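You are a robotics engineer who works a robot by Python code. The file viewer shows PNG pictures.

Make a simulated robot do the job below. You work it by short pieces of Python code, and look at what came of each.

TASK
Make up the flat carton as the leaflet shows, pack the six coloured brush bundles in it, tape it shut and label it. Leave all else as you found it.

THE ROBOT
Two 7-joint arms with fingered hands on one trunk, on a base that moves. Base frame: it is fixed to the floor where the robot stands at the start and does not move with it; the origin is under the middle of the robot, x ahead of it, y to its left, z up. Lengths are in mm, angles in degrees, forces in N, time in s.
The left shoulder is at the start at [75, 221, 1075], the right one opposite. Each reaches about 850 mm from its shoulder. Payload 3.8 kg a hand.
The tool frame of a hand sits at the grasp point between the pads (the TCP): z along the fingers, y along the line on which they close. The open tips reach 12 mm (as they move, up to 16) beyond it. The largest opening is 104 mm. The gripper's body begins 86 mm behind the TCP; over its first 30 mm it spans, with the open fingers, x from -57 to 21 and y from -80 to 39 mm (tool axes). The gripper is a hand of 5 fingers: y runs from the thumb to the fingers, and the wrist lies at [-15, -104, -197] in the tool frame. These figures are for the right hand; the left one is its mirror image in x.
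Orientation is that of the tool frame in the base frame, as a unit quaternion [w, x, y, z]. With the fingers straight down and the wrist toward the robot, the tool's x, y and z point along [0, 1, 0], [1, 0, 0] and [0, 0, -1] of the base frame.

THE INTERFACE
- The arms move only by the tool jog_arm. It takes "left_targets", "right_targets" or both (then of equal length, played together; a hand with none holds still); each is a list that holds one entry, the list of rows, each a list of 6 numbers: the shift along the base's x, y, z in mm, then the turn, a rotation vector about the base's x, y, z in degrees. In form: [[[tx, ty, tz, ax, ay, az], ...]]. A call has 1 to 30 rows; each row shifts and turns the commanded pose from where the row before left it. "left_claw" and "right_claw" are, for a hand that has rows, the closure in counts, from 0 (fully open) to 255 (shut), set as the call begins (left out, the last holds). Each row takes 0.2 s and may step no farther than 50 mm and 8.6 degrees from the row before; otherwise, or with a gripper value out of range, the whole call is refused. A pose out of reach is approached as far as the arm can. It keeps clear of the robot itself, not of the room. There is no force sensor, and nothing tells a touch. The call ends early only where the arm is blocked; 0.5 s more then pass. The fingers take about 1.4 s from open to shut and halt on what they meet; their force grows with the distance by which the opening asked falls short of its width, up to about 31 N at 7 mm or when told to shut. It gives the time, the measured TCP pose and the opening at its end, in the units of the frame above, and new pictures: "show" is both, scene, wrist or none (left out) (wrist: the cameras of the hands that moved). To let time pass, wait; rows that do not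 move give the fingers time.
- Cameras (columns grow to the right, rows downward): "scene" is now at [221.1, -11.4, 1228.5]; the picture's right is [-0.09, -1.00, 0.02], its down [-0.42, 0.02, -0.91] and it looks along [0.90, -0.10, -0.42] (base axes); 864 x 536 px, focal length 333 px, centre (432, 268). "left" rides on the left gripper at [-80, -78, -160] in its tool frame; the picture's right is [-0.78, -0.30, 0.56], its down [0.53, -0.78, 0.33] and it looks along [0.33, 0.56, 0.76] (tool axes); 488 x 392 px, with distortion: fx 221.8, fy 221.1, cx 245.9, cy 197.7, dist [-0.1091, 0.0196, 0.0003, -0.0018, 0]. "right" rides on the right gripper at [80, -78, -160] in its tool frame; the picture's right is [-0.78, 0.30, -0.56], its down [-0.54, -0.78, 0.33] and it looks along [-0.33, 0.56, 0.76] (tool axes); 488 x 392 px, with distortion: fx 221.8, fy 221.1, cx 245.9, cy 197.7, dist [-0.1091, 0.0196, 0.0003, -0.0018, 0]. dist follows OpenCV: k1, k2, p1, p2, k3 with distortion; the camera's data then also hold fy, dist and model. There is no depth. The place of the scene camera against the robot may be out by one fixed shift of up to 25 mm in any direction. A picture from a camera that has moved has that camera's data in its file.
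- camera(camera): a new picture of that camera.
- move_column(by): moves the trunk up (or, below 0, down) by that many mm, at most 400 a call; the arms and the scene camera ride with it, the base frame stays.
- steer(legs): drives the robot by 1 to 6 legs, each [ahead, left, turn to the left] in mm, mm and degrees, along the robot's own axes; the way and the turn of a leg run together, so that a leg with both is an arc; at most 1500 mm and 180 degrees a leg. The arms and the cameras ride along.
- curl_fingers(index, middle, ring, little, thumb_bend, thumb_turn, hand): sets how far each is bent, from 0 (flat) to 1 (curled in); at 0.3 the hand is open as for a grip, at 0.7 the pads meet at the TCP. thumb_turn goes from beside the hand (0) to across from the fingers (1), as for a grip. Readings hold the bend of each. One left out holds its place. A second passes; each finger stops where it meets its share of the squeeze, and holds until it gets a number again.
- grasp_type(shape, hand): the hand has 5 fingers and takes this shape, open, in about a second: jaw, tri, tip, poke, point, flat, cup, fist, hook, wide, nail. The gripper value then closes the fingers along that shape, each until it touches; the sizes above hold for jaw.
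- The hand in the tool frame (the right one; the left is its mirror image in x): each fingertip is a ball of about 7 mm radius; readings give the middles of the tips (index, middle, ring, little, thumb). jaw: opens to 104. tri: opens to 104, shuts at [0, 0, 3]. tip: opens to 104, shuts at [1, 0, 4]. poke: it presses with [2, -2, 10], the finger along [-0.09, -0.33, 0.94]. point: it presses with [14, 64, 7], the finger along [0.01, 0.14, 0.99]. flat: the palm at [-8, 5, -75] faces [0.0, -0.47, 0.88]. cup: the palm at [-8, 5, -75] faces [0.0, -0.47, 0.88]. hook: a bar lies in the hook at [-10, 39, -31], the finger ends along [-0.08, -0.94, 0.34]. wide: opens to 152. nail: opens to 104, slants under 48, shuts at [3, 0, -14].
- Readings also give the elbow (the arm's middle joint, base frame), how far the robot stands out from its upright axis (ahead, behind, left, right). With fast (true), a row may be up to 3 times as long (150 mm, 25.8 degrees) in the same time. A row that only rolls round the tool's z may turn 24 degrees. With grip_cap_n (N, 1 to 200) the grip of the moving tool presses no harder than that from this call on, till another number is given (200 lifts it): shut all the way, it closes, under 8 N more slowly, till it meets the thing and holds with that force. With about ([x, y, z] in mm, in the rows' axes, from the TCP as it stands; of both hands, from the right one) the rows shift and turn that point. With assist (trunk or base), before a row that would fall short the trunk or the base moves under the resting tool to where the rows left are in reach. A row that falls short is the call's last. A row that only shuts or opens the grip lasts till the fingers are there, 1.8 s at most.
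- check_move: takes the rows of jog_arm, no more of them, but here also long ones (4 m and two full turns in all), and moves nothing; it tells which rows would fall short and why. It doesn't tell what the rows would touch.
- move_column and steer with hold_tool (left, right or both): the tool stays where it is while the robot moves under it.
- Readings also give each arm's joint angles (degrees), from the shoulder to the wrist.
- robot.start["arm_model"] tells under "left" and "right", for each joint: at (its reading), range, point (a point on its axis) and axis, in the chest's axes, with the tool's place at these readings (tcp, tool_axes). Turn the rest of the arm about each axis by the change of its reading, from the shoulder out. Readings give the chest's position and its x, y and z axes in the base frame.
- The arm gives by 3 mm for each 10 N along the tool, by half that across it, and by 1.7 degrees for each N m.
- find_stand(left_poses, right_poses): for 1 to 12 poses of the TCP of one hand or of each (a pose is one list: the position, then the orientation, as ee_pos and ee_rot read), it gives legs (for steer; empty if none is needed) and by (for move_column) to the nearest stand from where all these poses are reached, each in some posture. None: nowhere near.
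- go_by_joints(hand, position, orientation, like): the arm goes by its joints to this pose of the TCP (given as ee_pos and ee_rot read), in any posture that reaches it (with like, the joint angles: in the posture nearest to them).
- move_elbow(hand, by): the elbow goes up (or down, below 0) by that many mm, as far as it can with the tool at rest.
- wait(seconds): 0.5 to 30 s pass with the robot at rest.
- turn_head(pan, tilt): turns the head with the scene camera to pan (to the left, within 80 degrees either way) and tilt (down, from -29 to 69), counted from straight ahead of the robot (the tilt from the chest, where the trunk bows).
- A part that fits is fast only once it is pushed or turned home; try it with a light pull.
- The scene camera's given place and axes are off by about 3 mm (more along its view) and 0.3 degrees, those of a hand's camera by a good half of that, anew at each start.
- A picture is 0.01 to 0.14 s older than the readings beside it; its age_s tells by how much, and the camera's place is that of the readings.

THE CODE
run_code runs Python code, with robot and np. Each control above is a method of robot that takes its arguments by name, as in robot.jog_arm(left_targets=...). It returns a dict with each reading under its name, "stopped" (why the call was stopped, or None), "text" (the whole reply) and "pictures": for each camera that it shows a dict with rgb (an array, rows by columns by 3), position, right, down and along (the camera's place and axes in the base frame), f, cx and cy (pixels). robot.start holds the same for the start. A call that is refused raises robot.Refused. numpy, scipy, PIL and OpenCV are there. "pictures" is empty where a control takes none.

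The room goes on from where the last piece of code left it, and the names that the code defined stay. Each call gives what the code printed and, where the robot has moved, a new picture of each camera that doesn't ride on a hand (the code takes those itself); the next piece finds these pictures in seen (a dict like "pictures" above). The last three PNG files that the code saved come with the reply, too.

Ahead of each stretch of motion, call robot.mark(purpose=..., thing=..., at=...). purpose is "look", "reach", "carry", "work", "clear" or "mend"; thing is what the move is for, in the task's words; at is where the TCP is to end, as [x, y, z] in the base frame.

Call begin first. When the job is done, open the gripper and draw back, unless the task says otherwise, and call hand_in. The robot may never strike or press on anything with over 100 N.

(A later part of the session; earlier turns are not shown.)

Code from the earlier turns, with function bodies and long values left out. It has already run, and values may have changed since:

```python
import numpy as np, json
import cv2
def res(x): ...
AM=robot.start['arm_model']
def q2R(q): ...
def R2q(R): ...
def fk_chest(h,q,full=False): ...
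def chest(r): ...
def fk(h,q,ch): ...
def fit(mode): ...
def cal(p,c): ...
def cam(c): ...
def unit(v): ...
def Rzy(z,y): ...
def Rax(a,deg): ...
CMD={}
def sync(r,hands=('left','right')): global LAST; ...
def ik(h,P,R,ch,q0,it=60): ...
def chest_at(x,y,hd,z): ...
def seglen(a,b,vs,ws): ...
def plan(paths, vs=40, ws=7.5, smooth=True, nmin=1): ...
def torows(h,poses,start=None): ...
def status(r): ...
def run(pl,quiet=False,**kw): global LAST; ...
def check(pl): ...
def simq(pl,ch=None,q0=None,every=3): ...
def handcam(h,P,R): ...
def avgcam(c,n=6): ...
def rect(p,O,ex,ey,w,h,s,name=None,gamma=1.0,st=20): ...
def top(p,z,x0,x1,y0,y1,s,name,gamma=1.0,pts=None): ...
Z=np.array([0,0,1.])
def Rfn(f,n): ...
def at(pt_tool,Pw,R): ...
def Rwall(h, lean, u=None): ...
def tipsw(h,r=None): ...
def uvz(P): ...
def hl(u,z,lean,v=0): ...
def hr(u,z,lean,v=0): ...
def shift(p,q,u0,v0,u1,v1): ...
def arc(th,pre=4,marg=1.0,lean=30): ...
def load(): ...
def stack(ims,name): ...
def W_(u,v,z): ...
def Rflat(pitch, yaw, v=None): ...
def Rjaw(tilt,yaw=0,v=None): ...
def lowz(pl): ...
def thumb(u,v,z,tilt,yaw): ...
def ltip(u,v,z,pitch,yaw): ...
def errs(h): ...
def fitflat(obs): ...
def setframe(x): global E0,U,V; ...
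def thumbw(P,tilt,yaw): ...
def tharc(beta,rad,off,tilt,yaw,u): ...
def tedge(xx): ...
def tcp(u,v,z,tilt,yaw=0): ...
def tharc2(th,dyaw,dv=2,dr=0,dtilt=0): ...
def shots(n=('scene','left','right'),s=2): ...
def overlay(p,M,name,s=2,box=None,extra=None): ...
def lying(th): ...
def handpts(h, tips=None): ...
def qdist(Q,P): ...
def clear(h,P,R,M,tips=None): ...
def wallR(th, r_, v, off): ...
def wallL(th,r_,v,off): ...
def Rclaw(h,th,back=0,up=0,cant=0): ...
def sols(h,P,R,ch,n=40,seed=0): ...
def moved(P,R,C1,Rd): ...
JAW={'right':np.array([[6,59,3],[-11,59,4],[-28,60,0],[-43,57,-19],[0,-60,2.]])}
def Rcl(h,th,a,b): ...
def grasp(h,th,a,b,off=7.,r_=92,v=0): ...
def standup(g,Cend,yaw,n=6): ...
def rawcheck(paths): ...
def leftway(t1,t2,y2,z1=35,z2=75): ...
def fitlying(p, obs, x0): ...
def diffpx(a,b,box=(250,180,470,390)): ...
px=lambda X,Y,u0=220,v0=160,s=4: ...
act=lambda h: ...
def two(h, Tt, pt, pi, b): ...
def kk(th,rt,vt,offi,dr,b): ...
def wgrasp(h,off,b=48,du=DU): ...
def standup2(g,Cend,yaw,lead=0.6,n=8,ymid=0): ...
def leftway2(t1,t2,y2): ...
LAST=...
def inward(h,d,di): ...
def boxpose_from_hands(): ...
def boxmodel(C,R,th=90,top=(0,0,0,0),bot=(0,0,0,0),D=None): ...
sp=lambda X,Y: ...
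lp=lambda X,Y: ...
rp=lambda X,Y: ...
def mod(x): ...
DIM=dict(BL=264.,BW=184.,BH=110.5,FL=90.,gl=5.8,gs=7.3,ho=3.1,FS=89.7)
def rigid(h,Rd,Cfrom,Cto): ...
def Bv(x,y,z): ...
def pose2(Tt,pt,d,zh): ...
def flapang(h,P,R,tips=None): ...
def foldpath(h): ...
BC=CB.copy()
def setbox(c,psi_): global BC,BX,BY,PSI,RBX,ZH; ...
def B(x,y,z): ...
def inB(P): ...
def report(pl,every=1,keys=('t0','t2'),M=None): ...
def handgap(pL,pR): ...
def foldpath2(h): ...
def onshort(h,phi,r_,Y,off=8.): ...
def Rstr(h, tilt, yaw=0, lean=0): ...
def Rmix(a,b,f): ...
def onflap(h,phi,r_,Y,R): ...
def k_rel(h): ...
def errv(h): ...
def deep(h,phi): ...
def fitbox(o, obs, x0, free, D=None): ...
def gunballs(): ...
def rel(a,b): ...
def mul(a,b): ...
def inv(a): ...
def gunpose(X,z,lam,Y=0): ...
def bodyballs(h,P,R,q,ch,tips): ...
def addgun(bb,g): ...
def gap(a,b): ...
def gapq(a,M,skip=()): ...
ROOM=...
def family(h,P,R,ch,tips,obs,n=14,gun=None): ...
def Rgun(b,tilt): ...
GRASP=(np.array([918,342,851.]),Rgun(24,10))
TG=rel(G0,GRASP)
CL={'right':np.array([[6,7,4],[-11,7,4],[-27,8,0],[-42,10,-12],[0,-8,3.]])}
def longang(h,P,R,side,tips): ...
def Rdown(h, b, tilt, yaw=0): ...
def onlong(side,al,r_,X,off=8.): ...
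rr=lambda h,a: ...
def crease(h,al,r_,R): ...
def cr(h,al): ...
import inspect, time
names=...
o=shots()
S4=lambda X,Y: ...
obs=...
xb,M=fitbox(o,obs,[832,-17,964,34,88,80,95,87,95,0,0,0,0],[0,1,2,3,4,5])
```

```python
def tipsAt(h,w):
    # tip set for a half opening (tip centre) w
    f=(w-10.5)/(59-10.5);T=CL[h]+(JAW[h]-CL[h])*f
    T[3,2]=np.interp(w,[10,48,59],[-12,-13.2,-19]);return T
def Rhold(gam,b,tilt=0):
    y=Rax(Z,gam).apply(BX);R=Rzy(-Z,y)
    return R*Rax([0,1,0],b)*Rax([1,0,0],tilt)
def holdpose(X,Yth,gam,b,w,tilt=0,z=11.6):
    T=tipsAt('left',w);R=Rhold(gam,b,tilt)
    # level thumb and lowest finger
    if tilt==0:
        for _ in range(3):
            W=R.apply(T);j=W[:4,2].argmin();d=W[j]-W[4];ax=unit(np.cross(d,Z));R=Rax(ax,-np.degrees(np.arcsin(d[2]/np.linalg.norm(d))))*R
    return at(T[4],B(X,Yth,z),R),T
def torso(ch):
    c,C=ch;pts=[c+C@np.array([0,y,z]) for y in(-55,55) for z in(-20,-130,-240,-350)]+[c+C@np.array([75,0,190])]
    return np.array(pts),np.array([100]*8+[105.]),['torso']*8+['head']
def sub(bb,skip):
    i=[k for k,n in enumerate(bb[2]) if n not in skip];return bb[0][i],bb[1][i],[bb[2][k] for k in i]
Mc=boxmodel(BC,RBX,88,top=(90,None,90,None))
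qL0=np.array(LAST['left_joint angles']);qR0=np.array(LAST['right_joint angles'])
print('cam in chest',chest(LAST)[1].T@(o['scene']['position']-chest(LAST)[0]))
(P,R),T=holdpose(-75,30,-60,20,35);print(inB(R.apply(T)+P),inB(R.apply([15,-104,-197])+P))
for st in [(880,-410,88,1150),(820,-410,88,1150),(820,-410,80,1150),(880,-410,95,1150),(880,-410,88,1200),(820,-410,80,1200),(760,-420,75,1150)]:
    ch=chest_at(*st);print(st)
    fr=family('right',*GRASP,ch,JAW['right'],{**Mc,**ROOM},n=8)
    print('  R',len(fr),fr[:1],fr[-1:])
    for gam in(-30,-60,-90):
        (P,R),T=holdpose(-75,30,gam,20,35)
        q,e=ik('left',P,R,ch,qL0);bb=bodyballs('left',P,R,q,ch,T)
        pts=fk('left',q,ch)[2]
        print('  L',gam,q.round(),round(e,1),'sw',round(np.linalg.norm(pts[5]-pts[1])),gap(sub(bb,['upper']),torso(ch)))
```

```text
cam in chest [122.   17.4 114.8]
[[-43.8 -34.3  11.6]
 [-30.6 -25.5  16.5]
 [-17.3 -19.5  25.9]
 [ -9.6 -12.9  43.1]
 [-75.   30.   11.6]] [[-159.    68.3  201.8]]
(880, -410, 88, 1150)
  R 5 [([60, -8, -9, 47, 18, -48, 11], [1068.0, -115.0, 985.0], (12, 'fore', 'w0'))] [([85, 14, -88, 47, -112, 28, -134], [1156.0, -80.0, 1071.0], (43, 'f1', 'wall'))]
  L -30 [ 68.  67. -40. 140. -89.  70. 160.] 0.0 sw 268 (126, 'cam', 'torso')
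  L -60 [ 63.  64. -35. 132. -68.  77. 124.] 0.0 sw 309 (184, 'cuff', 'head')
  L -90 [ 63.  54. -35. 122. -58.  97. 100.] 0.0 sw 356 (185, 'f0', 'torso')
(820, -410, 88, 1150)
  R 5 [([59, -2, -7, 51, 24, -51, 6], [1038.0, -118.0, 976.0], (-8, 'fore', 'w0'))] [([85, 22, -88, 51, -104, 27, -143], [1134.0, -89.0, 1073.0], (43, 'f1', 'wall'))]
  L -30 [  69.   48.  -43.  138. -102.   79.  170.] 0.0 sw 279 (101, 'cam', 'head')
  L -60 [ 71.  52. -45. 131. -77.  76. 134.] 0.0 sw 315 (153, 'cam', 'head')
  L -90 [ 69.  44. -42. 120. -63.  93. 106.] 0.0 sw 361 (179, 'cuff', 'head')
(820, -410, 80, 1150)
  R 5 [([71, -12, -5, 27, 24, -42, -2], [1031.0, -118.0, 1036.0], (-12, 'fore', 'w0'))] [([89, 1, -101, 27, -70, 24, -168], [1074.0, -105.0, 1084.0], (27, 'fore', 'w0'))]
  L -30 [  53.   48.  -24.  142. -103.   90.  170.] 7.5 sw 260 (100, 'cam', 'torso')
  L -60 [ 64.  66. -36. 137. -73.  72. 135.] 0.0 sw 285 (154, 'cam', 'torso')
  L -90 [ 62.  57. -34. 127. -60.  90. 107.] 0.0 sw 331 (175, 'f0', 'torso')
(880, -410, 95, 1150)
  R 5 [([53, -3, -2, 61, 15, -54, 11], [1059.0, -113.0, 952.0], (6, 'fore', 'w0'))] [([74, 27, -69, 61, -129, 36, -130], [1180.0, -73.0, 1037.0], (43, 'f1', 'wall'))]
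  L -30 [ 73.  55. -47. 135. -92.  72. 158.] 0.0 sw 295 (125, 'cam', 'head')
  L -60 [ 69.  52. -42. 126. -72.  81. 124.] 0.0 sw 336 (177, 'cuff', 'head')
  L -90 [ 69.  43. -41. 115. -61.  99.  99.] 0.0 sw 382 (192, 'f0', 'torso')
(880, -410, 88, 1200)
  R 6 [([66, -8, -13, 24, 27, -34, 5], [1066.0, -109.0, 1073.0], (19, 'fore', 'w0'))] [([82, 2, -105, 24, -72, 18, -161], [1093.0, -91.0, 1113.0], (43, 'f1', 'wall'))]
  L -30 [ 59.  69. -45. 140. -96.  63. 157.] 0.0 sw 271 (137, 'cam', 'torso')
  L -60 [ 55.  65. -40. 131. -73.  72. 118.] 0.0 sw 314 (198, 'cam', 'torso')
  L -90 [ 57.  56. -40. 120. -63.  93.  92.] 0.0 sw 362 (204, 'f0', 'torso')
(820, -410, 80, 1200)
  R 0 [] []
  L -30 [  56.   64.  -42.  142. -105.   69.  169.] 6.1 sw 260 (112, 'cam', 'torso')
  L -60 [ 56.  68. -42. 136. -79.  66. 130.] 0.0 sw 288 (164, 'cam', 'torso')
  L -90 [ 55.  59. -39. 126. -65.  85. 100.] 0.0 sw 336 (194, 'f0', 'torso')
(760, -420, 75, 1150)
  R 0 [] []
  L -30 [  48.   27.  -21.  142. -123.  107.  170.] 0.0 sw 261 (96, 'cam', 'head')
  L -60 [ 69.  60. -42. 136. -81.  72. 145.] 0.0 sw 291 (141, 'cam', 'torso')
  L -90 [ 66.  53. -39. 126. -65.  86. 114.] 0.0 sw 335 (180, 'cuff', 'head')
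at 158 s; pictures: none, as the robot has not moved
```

```python
def ikf(h,P,R,ch,q0,it=12):
    rng=np.array(AM[h]['range']);lo=rng[:,0]+3;hi=rng[:,1]-3;q=np.array(q0,float);Rm=R.as_matrix()
    for _ in range(it):
        p,r_,pts,axs=fk(h,q,ch);e=np.concatenate([P-p,200*cv2.Rodrigues(Rm@r_.T)[0].ravel()])
        n=np.linalg.norm(e)
        if n<0.3: break
        J=np.vstack([np.cross(axs,p-pts).T,200*axs.T])*np.pi/180;w=np.ones(7)
        for k in range(3):
            Jw=J*w;dq=w*(Jw.T@np.linalg.solve(Jw@Jw.T+0.02*np.eye(6),e*min(1,80/n)))
            bad=((q+dq<lo)|(q+dq>hi))&(w>0)
            if not bad.any(): break
            w[bad]=0
        q=np.clip(q+dq,lo,hi)
    return q,n
def dense(poses,ds=40,da=10):
    out=[poses[0]]
    for a,b in zip(poses[:-1],poses[1:]):
        n=int(np.ceil(seglen(a,b,ds,da)))
        out+=[(a[0]+(b[0]-a[0])*t,Rmix(a[1],b[1],t)) for t in np.arange(1,n+1)/max(n,1)]
    return out
ROOM['tray']=np.array([[1133,-80,855.],[1420,-80,855],[1420,175,855],[1133,175,855]])
def stroke(l0=-45,l1=60): return [(146,-50,l0),(146,3,l0+10),(110,17,-15),(0,17,0),(-110,17,15),(-146,3,l1-10),(-146,-50,l1),(-150,-55,25)]
def margin(h,q):
    rng=np.array(AM[h]['range']);return np.minimum(q-rng[:,0],rng[:,1]-q)
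TGs=tipsAt('right',20)
def trystand(st,l0,seeds,verbose=False):
    ch=chest_at(*st);G=dense([gunpose(*s) for s in stroke(l0)]);best=None
    for q in seeds:
        q,e=ikf('right',*mul(G[0],TG),ch,q,40)
        if e>1: continue
        mg=99;gp=(999,);Q=[]
        for i,g in enumerate(G):
            P,R=mul(g,TG);q,e=ikf('right',P,R,ch,q)
            if e>1: mg=-1;break
            mg=min(mg,margin('right',q).min());Q.append(q)
            if i%3==0 or i==len(G)-1:
                bb=addgun(bodyballs('right',P,R,q,ch,TGs),g)
                gp=min(gp,gap(sub(bb,['upper']),torso(ch)),gapq(bb,ROOM),gapq(bb,Mc,skip=('roller','blade','roll','plate')))
        if mg>0 and (best is None or min(mg*2,gp[0])>best[0]): best=(min(mg*2,gp[0]),round(mg),gp,Q)
    return best
seeds=[[30,20,-20,70,20,-20,0],[30,30,-30,70,-90,40,90],[30,30,-30,70,90,40,-90],[60,50,-70,70,0,0,60]]
t0=time.time();res=[]
for l0 in(-45,):
  for x in(700,780,860,940):
    for y in(-430,-500):
      for hd in(80,95,110):
        for z in(1230,1300):
            b=trystand((x,y,hd,z),l0,seeds)
            if b: res.append((round(b[0]),l0,x,y,hd,z,b[1],b[2],b[3][0].round().tolist(),b[3][-2].round().tolist()))
res.sort(reverse=True)
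for r_ in res[:20]: print(r_)
print(len(res),time.time()-t0)
```

```text
(26, -45, 940, -500, 110, 1300, 13, (63, 'roll', 'leafside'), [44.0, 35.0, -3.0, 29.0, -47.0, 98.0, 33.0], [70.0, 14.0, -73.0, 112.0, -138.0, 72.0, 119.0])
(25, -45, 940, -500, 110, 1230, 13, (63, 'roll', 'leafside'), [40.0, 56.0, -29.0, 56.0, -11.0, 81.0, 34.0], [100.0, 17.0, -83.0, 114.0, -120.0, 65.0, 131.0])
(22, -45, 860, -500, 110, 1230, 11, (43, 'wrist', 'head'), [63.0, 63.0, -74.0, 41.0, 16.0, 95.0, 25.0], [110.0, 33.0, -89.0, 129.0, -115.0, 59.0, 135.0])
(15, -45, 860, -430, 95, 1300, 7, (52, 'wrist', 'torso'), [55.0, 28.0, -13.0, 17.0, -50.0, 108.0, 30.0], [70.0, 11.0, -79.0, 126.0, -137.0, 73.0, 122.0])
(13, -45, 940, -430, 110, 1300, 6, (63, 'roll', 'leafside'), [16.0, 38.0, 6.0, 65.0, -39.0, 86.0, 40.0], [73.0, 9.0, -79.0, 118.0, -142.0, 77.0, 131.0])
(11, -45, 940, -430, 110, 1230, 5, (31, 'wrist', 'head'), [36.0, 77.0, -50.0, 80.0, 16.0, 73.0, 16.0], [101.0, 10.0, -82.0, 119.0, -124.0, 73.0, 142.0])
(11, -45, 860, -430, 95, 1230, 6, (11, 'fore', 'head'), [42.0, 34.0, -5.0, 54.0, -44.0, 95.0, 49.0], [91.0, 9.0, -75.0, 127.0, -123.0, 74.0, 130.0])
7 9.980654954910278
at 158 s; pictures: none, as the robot has not moved
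```

```python
def stroke(l0=-45,l1=60): return [(146,-50,l0),(146,3,l0+8),(110,17,-15),(0,17,0),(-110,17,12),(-146,3,l1-10),(-146,-50,l1),(-150,-55,25)]
def rightpath(ch,G,seeds):
    out=[]
    for q in seeds:
        q,e=ikf('right',*mul(G[0],TG),ch,q,40)
        if e>1: continue
        mg=99;gp=(999,);Q=[];BBs=[]
        for i,g in enumerate(G):
            P,R=mul(g,TG);q,e=ikf('right',P,R,ch,q)
            if e>1: mg=-1;break
            mg=min(mg,margin('right',q).min());Q.append(q)
            if i%2==0 or i==len(G)-1:
                bb=addgun(bodyballs('right',P,R,q,ch,TGs),g);BBs.append((inB(g[0])[0][0],bb))
                gp=min(gp,gap(sub(bb,['upper']),torso(ch)),gapq(bb,ROOM))
        if mg>0: out.append((min(mg*3,gp[0]),round(mg),gp,Q,BBs))
    return max(out,key=lambda a:a[0]) if out else None
def leftopt(ch,BBs,cands,xmin=-999):
    best=None
    for nm,(P,R),T in cands:
        for q0 in(qL0,[70,70,-80,100,-40,70,100],[20,30,-10,100,-90,80,100]):
            q,e=ikf('left',P,R,ch,q0,30)
            if e>1: continue
            bb=bodyballs('left',P,R,q,ch,T)
            g_=min([gap(bb,b) for X,b in BBs if X>=xmin]+[gap(sub(bb,['upper']),torso(ch))])
            sc=min(g_[0],3*margin('left',q).min())
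            if best is None or sc>best[0]: best=(round(sc),nm,g_,q.round().tolist())
    return best
def mkcands():
    c1=[((X,gam,b),*holdpose(X,30,gam,b,35)) for X in(-95,) for gam in(-45,-70,-90) for b in(20,)]
    c2=[((X,gam,b,t),*holdpose(X,66,gam,b,11,tilt=t)) for X in(-90,-30) for gam in(-30,-60,-90) for b in(0,) for t in(25,)]
    return c1,c2
c1,c2=mkcands();print(inB(c2[-1][1][1].apply([15,-104,-197])+c2[-1][1][0]))
t0=time.time();res=[]
for l0 in(-25,):
  G=dense([gunpose(*s) for s in stroke(l0)],50,12)
  for x in(700,780,860,940):
    for y in(-430,-490,-550):
      for hd in(80,95,110):
        for z in(1220,1300):
            ch=chest_at(x,y,hd,z);b=rightpath(ch,G,seeds[:2])
            if not b or b[0]<10: continue
            l1=leftopt(ch,b[4],c1,0);l2=leftopt(ch,b[4],c2)
            if l1 and l2: res.append((min(b[0],l1[0],l2[0]),(x,y,hd,z),b[1],b[2],l1,l2))
res.sort(key=lambda a:-a[0])
for r_ in res[:12]: print(r_)
print(len(res),time.time()-t0)
```

```text
[[-15.   65.4 232.1]]
(-22, (860, -430, 95, 1300), 8, (52, 'wrist', 'torso'), (51, (-95, -90, 20), (51, 'f3', 'roller'), [54.0, 44.0, -57.0, 104.0, -73.0, 89.0, 77.0]), (-22, (-90, -90, 0, 25), (-22, 'cuff', 'plate'), [70.0, 34.0, -72.0, 100.0, -94.0, 98.0, 93.0]))
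(-22, (860, -490, 95, 1220), 11, (31, 'wrist', 'head'), (51, (-95, -90, 20), (51, 'f3', 'roller'), [68.0, 37.0, -53.0, 95.0, -68.0, 97.0, 82.0]), (-22, (-90, -90, 0, 25), (-22, 'cuff', 'plate'), [96.0, 31.0, -84.0, 90.0, -78.0, 96.0, 90.0]))
(-28, (860, -490, 95, 1300), 13, (98, 'wrist', 'head'), (51, (-95, -90, 20), (51, 'f3', 'roller'), [60.0, 36.0, -59.0, 87.0, -73.0, 93.0, 71.0]), (-28, (-90, -30, 0, 25), (-28, 'fore', 'handle'), [89.0, 29.0, -94.0, 82.0, -84.0, 75.0, 141.0]))
(-33, (940, -490, 110, 1300), 12, (104, 'roll', 'leafside'), (51, (-95, -90, 20), (51, 'f3', 'roller'), [78.0, 23.0, -82.0, 66.0, -60.0, 95.0, 52.0]), (-33, (-90, -30, 0, 25), (-33, 'fore', 'handle'), [89.0, 14.0, -94.0, 63.0, -80.0, 78.0, 123.0]))
(-40, (940, -430, 110, 1300), 6, (94, 'wrist', 'head'), (51, (-95, -90, 20), (51, 'f3', 'roller'), [76.0, 35.0, -81.0, 86.0, -59.0, 90.0, 59.0]), (-40, (-30, -30, 0, 25), (-40, 'fore', 'handle'), [89.0, 14.0, -95.0, 73.0, -81.0, 76.0, 132.0]))
(-43, (860, -490, 110, 1300), 11, (96, 'wrist', 'head'), (51, (-95, -90, 20), (51, 'f3', 'roller'), [68.0, 13.0, -66.0, 69.0, -75.0, 98.0, 63.0]), (-43, (-90, -30, 0, 25), (-43, 'fore', 'handle'), [89.0, 5.0, -96.0, 61.0, -80.0, 76.0, 130.0]))
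(-44, (940, -430, 110, 1220), 5, (28, 'wrist', 'head'), (51, (-95, -90, 20), (51, 'f3', 'roller'), [85.0, 38.0, -75.0, 94.0, -55.0, 94.0, 68.0]), (-44, (-90, -30, 0, 25), (-44, 'fore', 'handle'), [98.0, 29.0, -88.0, 91.0, -79.0, 85.0, 137.0]))
(-46, (860, -490, 110, 1220), 10, (26, 'wrist', 'head'), (51, (-95, -90, 20), (51, 'f3', 'roller'), [88.0, 19.0, -78.0, 78.0, -57.0, 92.0, 69.0]), (-46, (-90, -30, 0, 25), (-46, 'fore', 'handle'), [100.0, 9.0, -90.0, 70.0, -78.0, 83.0, 136.0]))
(-47, (940, -490, 110, 1220), 11, (67, 'wrist', 'head'), (49, (-95, -90, 20), (51, 'f3', 'roller'), [87.0, 27.0, -76.0, 76.0, -56.0, 99.0, 62.0]), (-47, (-90, -60, 0, 25), (-47, 'fore', 'handle'), [98.0, 18.0, -87.0, 72.0, -77.0, 92.0, 100.0]))
(-54, (940, -550, 110, 1220), 16, (104, 'roll', 'leafside'), (33, (-95, -90, 20), (51, 'f3', 'roller'), [90.0, 14.0, -78.0, 51.0, -58.0, 104.0, 53.0]), (-54, (-90, -30, 0, 25), (-54, 'fore', 'palm'), [91.0, 2.0, -70.0, 44.0, -96.0, 95.0, 116.0]))
(-55, (860, -550, 110, 1220), 18, (80, 'wrist', 'head'), (50, (-95, -90, 20), (51, 'f3', 'roller'), [90.0, 7.0, -78.0, 54.0, -57.0, 98.0, 60.0]), (-55, (-90, -60, 0, 25), (-55, 'fore', 'palm'), [99.0, -7.0, -89.0, 40.0, -76.0, 92.0, 93.0]))
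(-67, (860, -550, 110, 1300), 21, (104, 'roll', 'leafside'), (51, (-95, -90, 20), (51, 'f3', 'roller'), [81.0, -0.0, -83.0, 38.0, -60.0, 96.0, 47.0]), (-67, (-90, -90, 0, 25), (-67, 'fore', 'cuff'), [87.0, -15.0, -94.0, 25.0, -79.0, 92.0, 55.0]))
13 10.858511447906494
at 158 s; pictures: none, as the robot has not moved
```

```python
def mkcands():
    c1=[((X,gam,b),*holdpose(X,30,gam,b,35)) for X in(-95,) for gam in(-45,-70,-90) for b in(20,)]
    c2=[((X,gam,b,t),*holdpose(X,68,gam,b,11,tilt=t)) for X in(-100,-40) for gam in(-25,-50,-75) for b in(0,-25) for t in(-15,-35)]
    return c1,c2
c1,c2=mkcands();print([(c[0],inB(c[1][1].apply([15,-104,-197])+c[1][0])[0].round()) for c in c2[:12]])
def search(l0s,xs,ys,hds,zs,n=12):
  res=[]
  for l0 in l0s:
    G=dense([gunpose(*s) for s in stroke(l0)],50,12)
    for x in xs:
      for y in ys:
        for hd in hds:
          for z in zs:
            ch=chest_at(x,y,hd,z);b=rightpath(ch,G,seeds[:2])
            if not b or b[0]<10: continue
            l1=leftopt(ch,b[4],c1,0);l2=leftopt(ch,b[4],c2)
            if l1 and l2: res.append((min(b[0],l1[0],l2[0]),l0,(x,y,hd,z),b[1],b[2],l1,l2))
  res.sort(key=lambda a:-a[0])
  for r_ in res[:n]: print(r_)
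  return res
t0=time.time()
res=search((-25,),(740,800,860,920),(-420,-480),(80,90,100),(1220,1300));print(len(res),time.time()-t0)
```

```text
[((-100, -25, 0, -15), array([-222.,  141.,  181.])), ((-100, -25, 0, -35), array([-266.,  162.,  122.])), ((-100, -25, -25, -15), array([-192.,  205.,  159.])), ((-100, -25, -25, -35), array([-247.,  203.,  106.])), ((-100, -50, 0, -15), array([-179.,  186.,  181.])), ((-100, -50, 0, -35), array([-211.,  224.,  122.])), ((-100, -50, -25, -15), array([-126.,  231.,  159.])), ((-100, -50, -25, -35), array([-176.,  253.,  106.])), ((-100, -75, 0, -15), array([-122.,  208.,  181.])), ((-100, -75, 0, -35), array([-135.,  256.,  122.])), ((-100, -75, -25, -15), array([-54., 226., 159.])), ((-100, -75, -25, -35), array([-91., 268., 106.]))]
(np.float64(26.056140189454187), -25, (860, -480, 90, 1300), 9, (89, 'wrist', 'torso'), (51, (-95, -90, 20), (51, 'f3', 'roller'), [56.0, 44.0, -56.0, 96.0, -72.0, 90.0, 74.0]), (29, (-100, -25, -25, -35), (29, 'f0', 'roller'), [64.0, 54.0, -79.0, 77.0, -24.0, 63.0, 107.0]))
(np.float64(25.989640651556243), -25, (800, -480, 100, 1300), 9, (64, 'fore', 'head'), (51, (-95, -90, 20), (51, 'f3', 'roller'), [63.0, 23.0, -64.0, 83.0, -75.0, 90.0, 75.0]), (29, (-100, -25, -25, -35), (29, 'f0', 'roller'), [52.0, 27.0, -52.0, 67.0, -55.0, 70.0, 122.0]))
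(20, -25, (860, -480, 100, 1220), 15, (20, 'wrist', 'head'), (51, (-95, -90, 20), (51, 'f3', 'roller'), [85.0, 37.0, -76.0, 93.0, -56.0, 88.0, 75.0]), (29, (-100, -25, -25, -35), (29, 'f0', 'roller'), [59.0, 38.0, -48.0, 78.0, -51.0, 74.0, 131.0]))
(np.float64(19.39675118171324), -25, (860, -480, 90, 1220), 6, (27, 'wrist', 'head'), (51, (-95, -90, 20), (51, 'f3', 'roller'), [64.0, 46.0, -50.0, 103.0, -66.0, 95.0, 84.0]), (33, (-40, -25, -25, -35), (33, 'f0', 'roller'), [55.0, 45.0, -45.0, 83.0, -51.0, 67.0, 133.0]))
(np.float64(18.25289740680236), -25, (860, -420, 100, 1300), 6, (49, 'wrist', 'head'), (51, (-95, -90, 20), (51, 'f3', 'roller'), [56.0, 38.0, -59.0, 101.0, -74.0, 90.0, 76.0]), (29, (-100, -25, -25, -35), (29, 'f0', 'roller'), [45.0, 43.0, -50.0, 83.0, -50.0, 70.0, 122.0]))
(np.float64(13.473914716648196), -25, (920, -480, 100, 1220), 4, (53, 'fore', 'head'), (51, (-95, -90, 20), (51, 'f3', 'roller'), [85.0, 44.0, -74.0, 92.0, -55.0, 92.0, 69.0]), (22, (-100, -25, -25, -35), (22, 'fore', 'f3'), [61.0, 42.0, -48.0, 72.0, -47.0, 81.0, 126.0]))
(np.float64(11.047657505672316), -25, (860, -420, 90, 1300), 4, (39, 'wrist', 'torso'), (51, (-95, -90, 20), (51, 'f3', 'roller'), [49.0, 52.0, -53.0, 111.0, -71.0, 85.0, 79.0]), (29, (-100, -25, -25, -35), (29, 'f0', 'roller'), [33.0, 58.0, -43.0, 93.0, -43.0, 64.0, 119.0]))
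(10, -25, (800, -420, 90, 1300), 6, (10, 'wrist', 'torso'), (51, (-95, -90, 20), (51, 'f3', 'roller'), [53.0, 44.0, -58.0, 109.0, -75.0, 82.0, 86.0]), (33, (-40, -25, -25, -35), (33, 'f0', 'roller'), [41.0, 42.0, -49.0, 89.0, -55.0, 57.0, 129.0]))
(10, -25, (860, -480, 100, 1300), 17, (90, 'wrist', 'head'), (51, (-95, -90, 20), (51, 'f3', 'roller'), [62.0, 30.0, -61.0, 85.0, -74.0, 94.0, 70.0]), (10, (-100, -25, -25, -35), (10, 'fore', 'handle'), [68.0, 37.0, -80.0, 63.0, -28.0, 69.0, 109.0]))
(-10, -25, (920, -480, 100, 1300), 6, (104, 'roll', 'leafside'), (51, (-95, -90, 20), (51, 'f3', 'roller'), [61.0, 36.0, -58.0, 84.0, -72.0, 98.0, 65.0]), (-10, (-100, -25, 0, -35), (-10, 'fore', 'handle'), [49.0, 44.0, -49.0, 75.0, -49.0, 70.0, 96.0]))
10 15.465332746505737
at 158 s; pictures: none, as the robot has not moved
```

```python
Mnow=boxmodel(BC,RBX,88,top=(75,None,88,None))
Rl=CMD['left'][1];Tn=np.array(LAST['left_fingertips'])
yv=Rl.apply([0,1,0]);print('gam now',np.degrees(np.arctan2(yv@BY,yv@BX)),'tilt',np.degrees(np.arcsin(yv[2])),'x.z',Rl.apply([1,0,0])[2])
print('cmd thumb',inB(Rl.apply(CL['left'][4])+CMD['left'][0]))
def lpose(X,Y,z,gam,b,tilt,w):
    T=tipsAt('left',w);R=Rhold(gam,b,tilt);P,R=at(T[4],B(X,Y,z),R);return (P,R),T
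ch=chest(LAST);bR=bodyballs('right',*act('right'),qR0,ch,None)
SEQ=[(-52,15,12,-3,0,-22,10.5),(-95,24,12,-10,0,-30,10.5),(-100,27,12,-35,2,-38,20),(-100,27,12,-60,4,-38,27),(-100,27,12,-78,5,-30,27),(-100,27,12,-80,5,-15,27),(-100,27,12,-80,5,0,27)]
q=qL0.copy()
for s in SEQ:
    (P,R),T=lpose(*s);q,e=ikf('left',P,R,ch,q,30);bb=bodyballs('left',P,R,q,ch,T)
    print(s,q.round(),round(e,1),gap(bb,bR),gapq(sub(bb,['th']),Mnow),inB(R.apply(T[:3])+P).round().tolist())
for st in[(880,-410,95,1170),(860,-480,96,1290)]:
    c_=chest_at(*st);q2,e=ikf('left',P,R,c_,q,60);print(st,q2.round(),e,fk('left',q2,c_)[2][3])
```

```text
gam now -1.9333773080712446 tilt 21.999999999999993 x.z 2.7755575615628914e-17
cmd thumb [[-50.   21.7   8.4]]
(-52, 15, 12, -3, 0, -22, 10.5) [ 46.  55. -51. 107. -93.  39. 156.] 0.1 (19, 'f0', 'f2') (5, 'f1', 't2') [[-31.0, 9.0, 20.0], [-32.0, 25.0, 19.0], [-30.0, 41.0, 23.0]]
(-95, 24, 12, -10, 0, -30, 10.5) [ 36.  62. -43. 105. -63.  39. 124.] 0.0 (55, 'f0', 'f1') (8, 'f1', 't2') [[-77.0, 15.0, 23.0], [-75.0, 31.0, 22.0], [-72.0, 48.0, 26.0]]
(-100, 27, 12, -35, 2, -38, 20) [ 42.  49. -41.  82. -47.  70.  96.] 0.1 (50, 'f1', 'f1') (5, 'f0', 't0') [[-77.0, 3.0, 37.0], [-68.0, 17.0, 36.0], [-59.0, 31.0, 41.0]]
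(-100, 27, 12, -60, 4, -38, 27) [ 57.  35. -48.  59. -49. 100.  85.] 0.0 (41, 'f2', 'f1') (10, 'f1', 't0') [[-85.0, -15.0, 45.0], [-71.0, -6.0, 45.0], [-57.0, 2.0, 50.0]]
(-100, 27, 12, -78, 5, -30, 27) [  86.   31. -102.   48.  -22.  104.   62.] 0.0 (33, 'f3', 'f1') (7, 'f1', 't0') [[-98.0, -22.0, 39.0], [-82.0, -18.0, 39.0], [-66.0, -14.0, 45.0]]
(-100, 27, 12, -80, 5, -15, 27) [  93.   36. -106.   65.  -32.   91.   66.] 0.2 (24, 'f3', 'f1') (-4, 'f1', 't0') [[-97.0, -27.0, 25.0], [-81.0, -23.0, 26.0], [-65.0, -21.0, 31.0]]
(-100, 27, 12, -80, 5, 0, 27) [ 100.   39. -110.   79.  -43.   79.   74.] 0.2 (17, 'f3', 'f1') (-4, 'f2', 't0') [[-96.0, -28.0, 11.0], [-80.0, -24.0, 12.0], [-63.0, -24.0, 17.0]]
(880, -410, 95, 1170) [ 121.   52. -104.  113.  -40.   79.   94.] 0.018374100362691485 [ 426.7 -205.9 1234.4]
(860, -480, 96, 1290) [ 100.   33. -110.   86.  -44.   74.   77.] 0.24422749088253976 [ 475.4 -239.5 1313.4]
at 158 s; pictures: none, as the robot has not moved
```

```python
A1=[lpose(-75,23,11.5,-5,0,-26,10.5)[0],lpose(-92,25,11.5,-12,0,-30,10.5)[0]]
A2=[lpose(-101,27,11.5,-30,2,-33,24)[0],lpose(-101,27,11,-52,3,-32,29)[0],lpose(-101,27,11,-68,4,-28,29)[0]]
print(rawcheck({'left':A1+A2+[lpose(-101,27,9,-75,4,0,29)[0]]}))
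robot.mark(purpose='work',thing='carton long flaps',at=[float(v) for v in A2[-1][0]])
r=run(plan({'left':A1},vs=14,ws=4))
r=run(plan({'left':A2},vs=20,ws=6),left_claw=148)
print(inB(tipsw('left')));print(inB(tipsw('right')))
o=shots()
```

```text
every row is in reach
t 159.1 stopped: None
  left [ 750.6  -42.3 1043.9] err [ 2.4 -3.8  4.7] [0.1 0.2 0.1] w 5.9 bend [0.67, 0.68, 0.67, 0.67, 0.68, 1.0] q [ 35  60 -40 104 -65  42 124] elb [ 416. -392. 1158.]
  right [ 873.4  -56.5 1044.7] err [ 1.5 -1.1 11. ] [ 0.3 -0.2 -0.1] w 6.6 bend [0.67, 0.67, 0.67, 0.67, 0.67, 1.0] q [ 106   36 -121   95  -23   30  100] elb [1251. -271. 1327.]
t 161.6 stopped: None
  left [ 752.5  -62.4 1049.8] err [-0.2 -2.8  3. ] [0.3 0.1 0.2] w 43.8 bend [0.53, 0.53, 0.53, 0.53, 0.52, 1.0] q [ 60  33 -49  62 -58 103  85] elb [ 521. -274. 1161.]
  right [ 873.2  -57.4 1045.5] err [ 1.3 -2.  11.8] [ 0.3 -0.  -0.1] w 6.9 bend [0.67, 0.67, 0.67, 0.67, 0.67, 1.0] q [ 106   36 -121   95  -23   30  100] elb [1251. -271. 1327.]
[[ -89.7  -27.2   40.2]
 [ -74.8  -19.7   40.2]
 [ -59.4  -13.1   46.3]
 [ -48.    -4.5   58.2]
 [-101.8   23.4   15.5]]
[[ -4.9 -62.1  24.4]
 [  4.7 -47.7  26.8]
 [ 14.8 -34.7  32.8]
 [ 25.  -25.2  46.2]
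 [ 15.4 -70.7  19.7]]
at 162 s; pictures: scene, s.png, l.png, r.png
```

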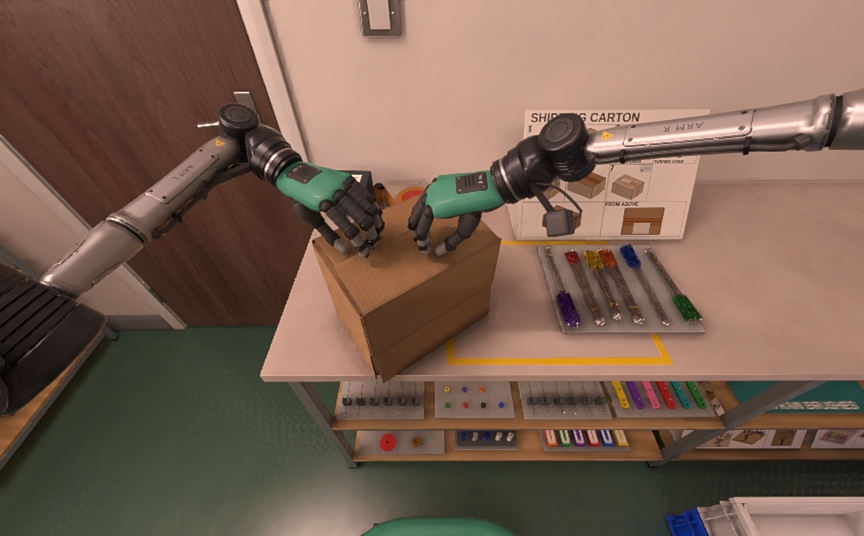

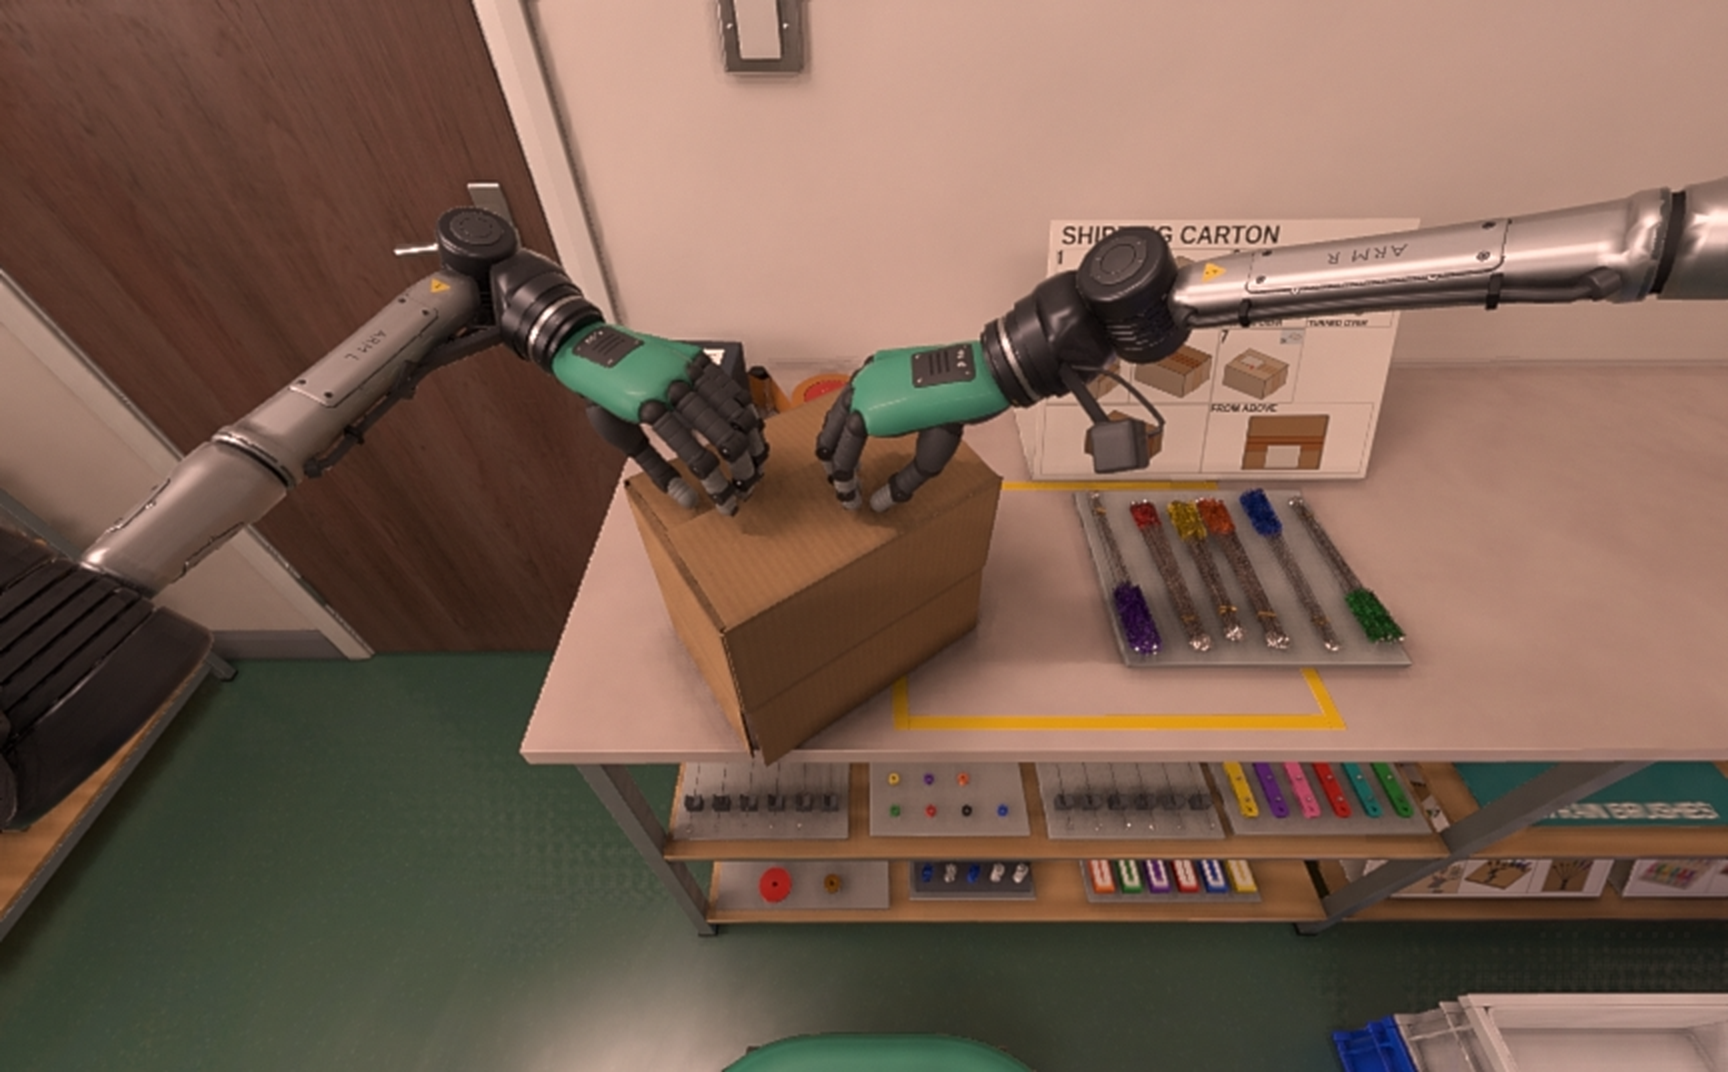

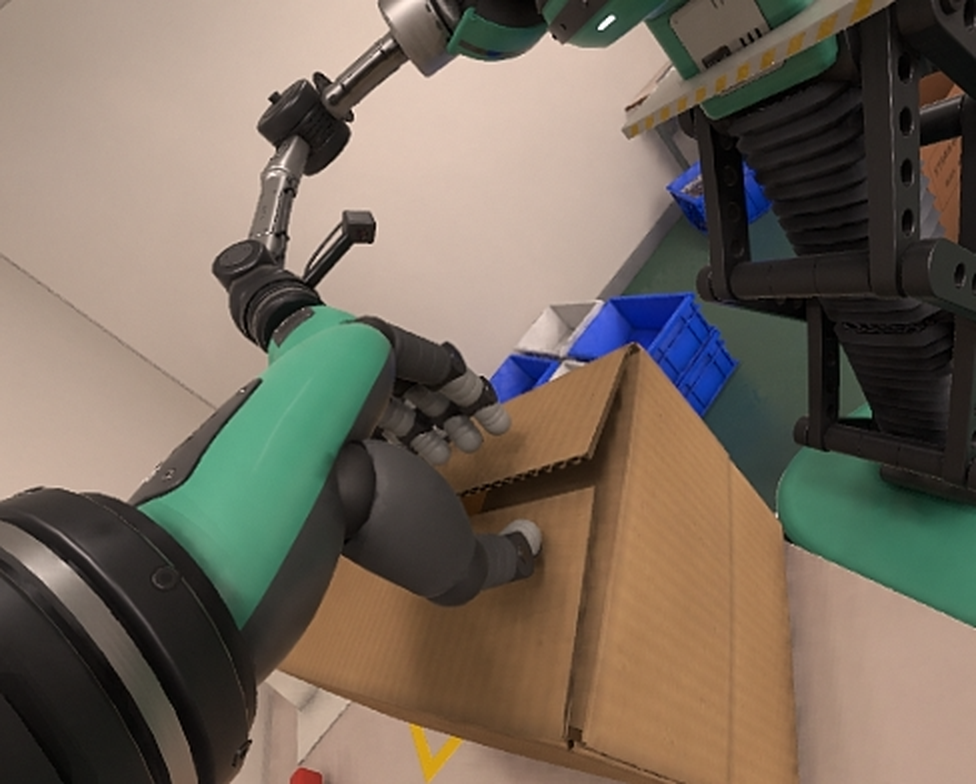

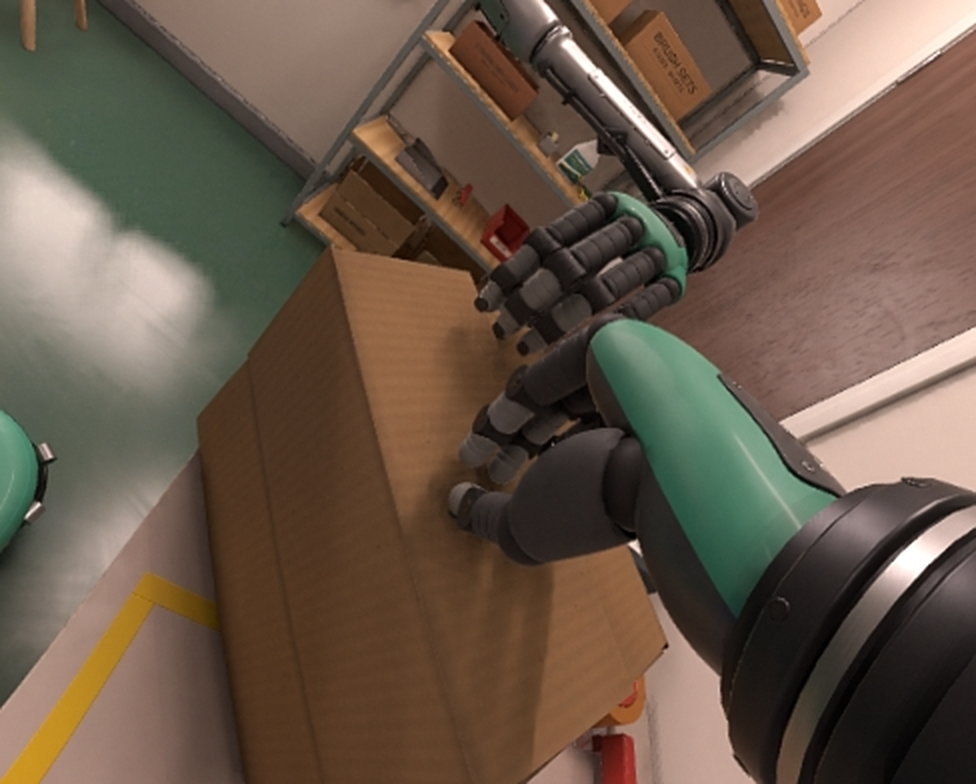

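```python
o_prev=o
A3=[lpose(-101,27,10.5,-72,4,-14,29)[0],lpose(-101,26,9,-75,4,-3,29)[0],lpose(-101,26,8.5,-75,4,1,29)[0]]
Pr,Rr=CMD['right']
B3=[(Pr,Rr),(Pr+[0,0,9],Rr),(Pr+Bv(8,0,38),Rr)]
robot.mark(purpose='work',thing='carton long flaps',at=[float(v) for v in A3[-1][0]])
r=run(plan({'left':A3,'right':B3},vs=14,ws=4))
print(inB(tipsw('left')));print(inB(tipsw('right')))
o=shots()
```

```text
t 164.0 stopped: None
  left [ 756.7  -68.1 1036.8] err [ 1.1 -3.   6.6] [ 0.2 -0.3  0. ] w 46.3 bend [0.53, 0.53, 0.53, 0.53, 0.5, 1.0] q [ 65  37 -57  82 -77  97  92] elb [ 502. -275. 1182.]
  right [ 880.3  -52.  1075.5] err [ 1.9 -1.2  3.8] [ 0.1 -0.2  0. ] w 6.3 bend [0.67, 0.67, 0.67, 0.67, 0.67, 1.0] q [ 110   37 -121   95  -22   33  102] elb [1259. -278. 1343.]
[[ -91.6  -35.8   12.4]
 [ -76.2  -29.9   13.2]
 [ -59.4  -27.5   19. ]
 [ -45.5  -25.9   31.3]
 [-102.5   25.6   15.7]]
[[  4.  -61.8  54.4]
 [ 13.5 -47.4  56.7]
 [ 23.6 -34.3  62.7]
 [ 33.8 -24.7  76. ]
 [ 25.2 -69.6  50. ]]
at 164 s; pictures: scene, s.png, l.png, r.png
```

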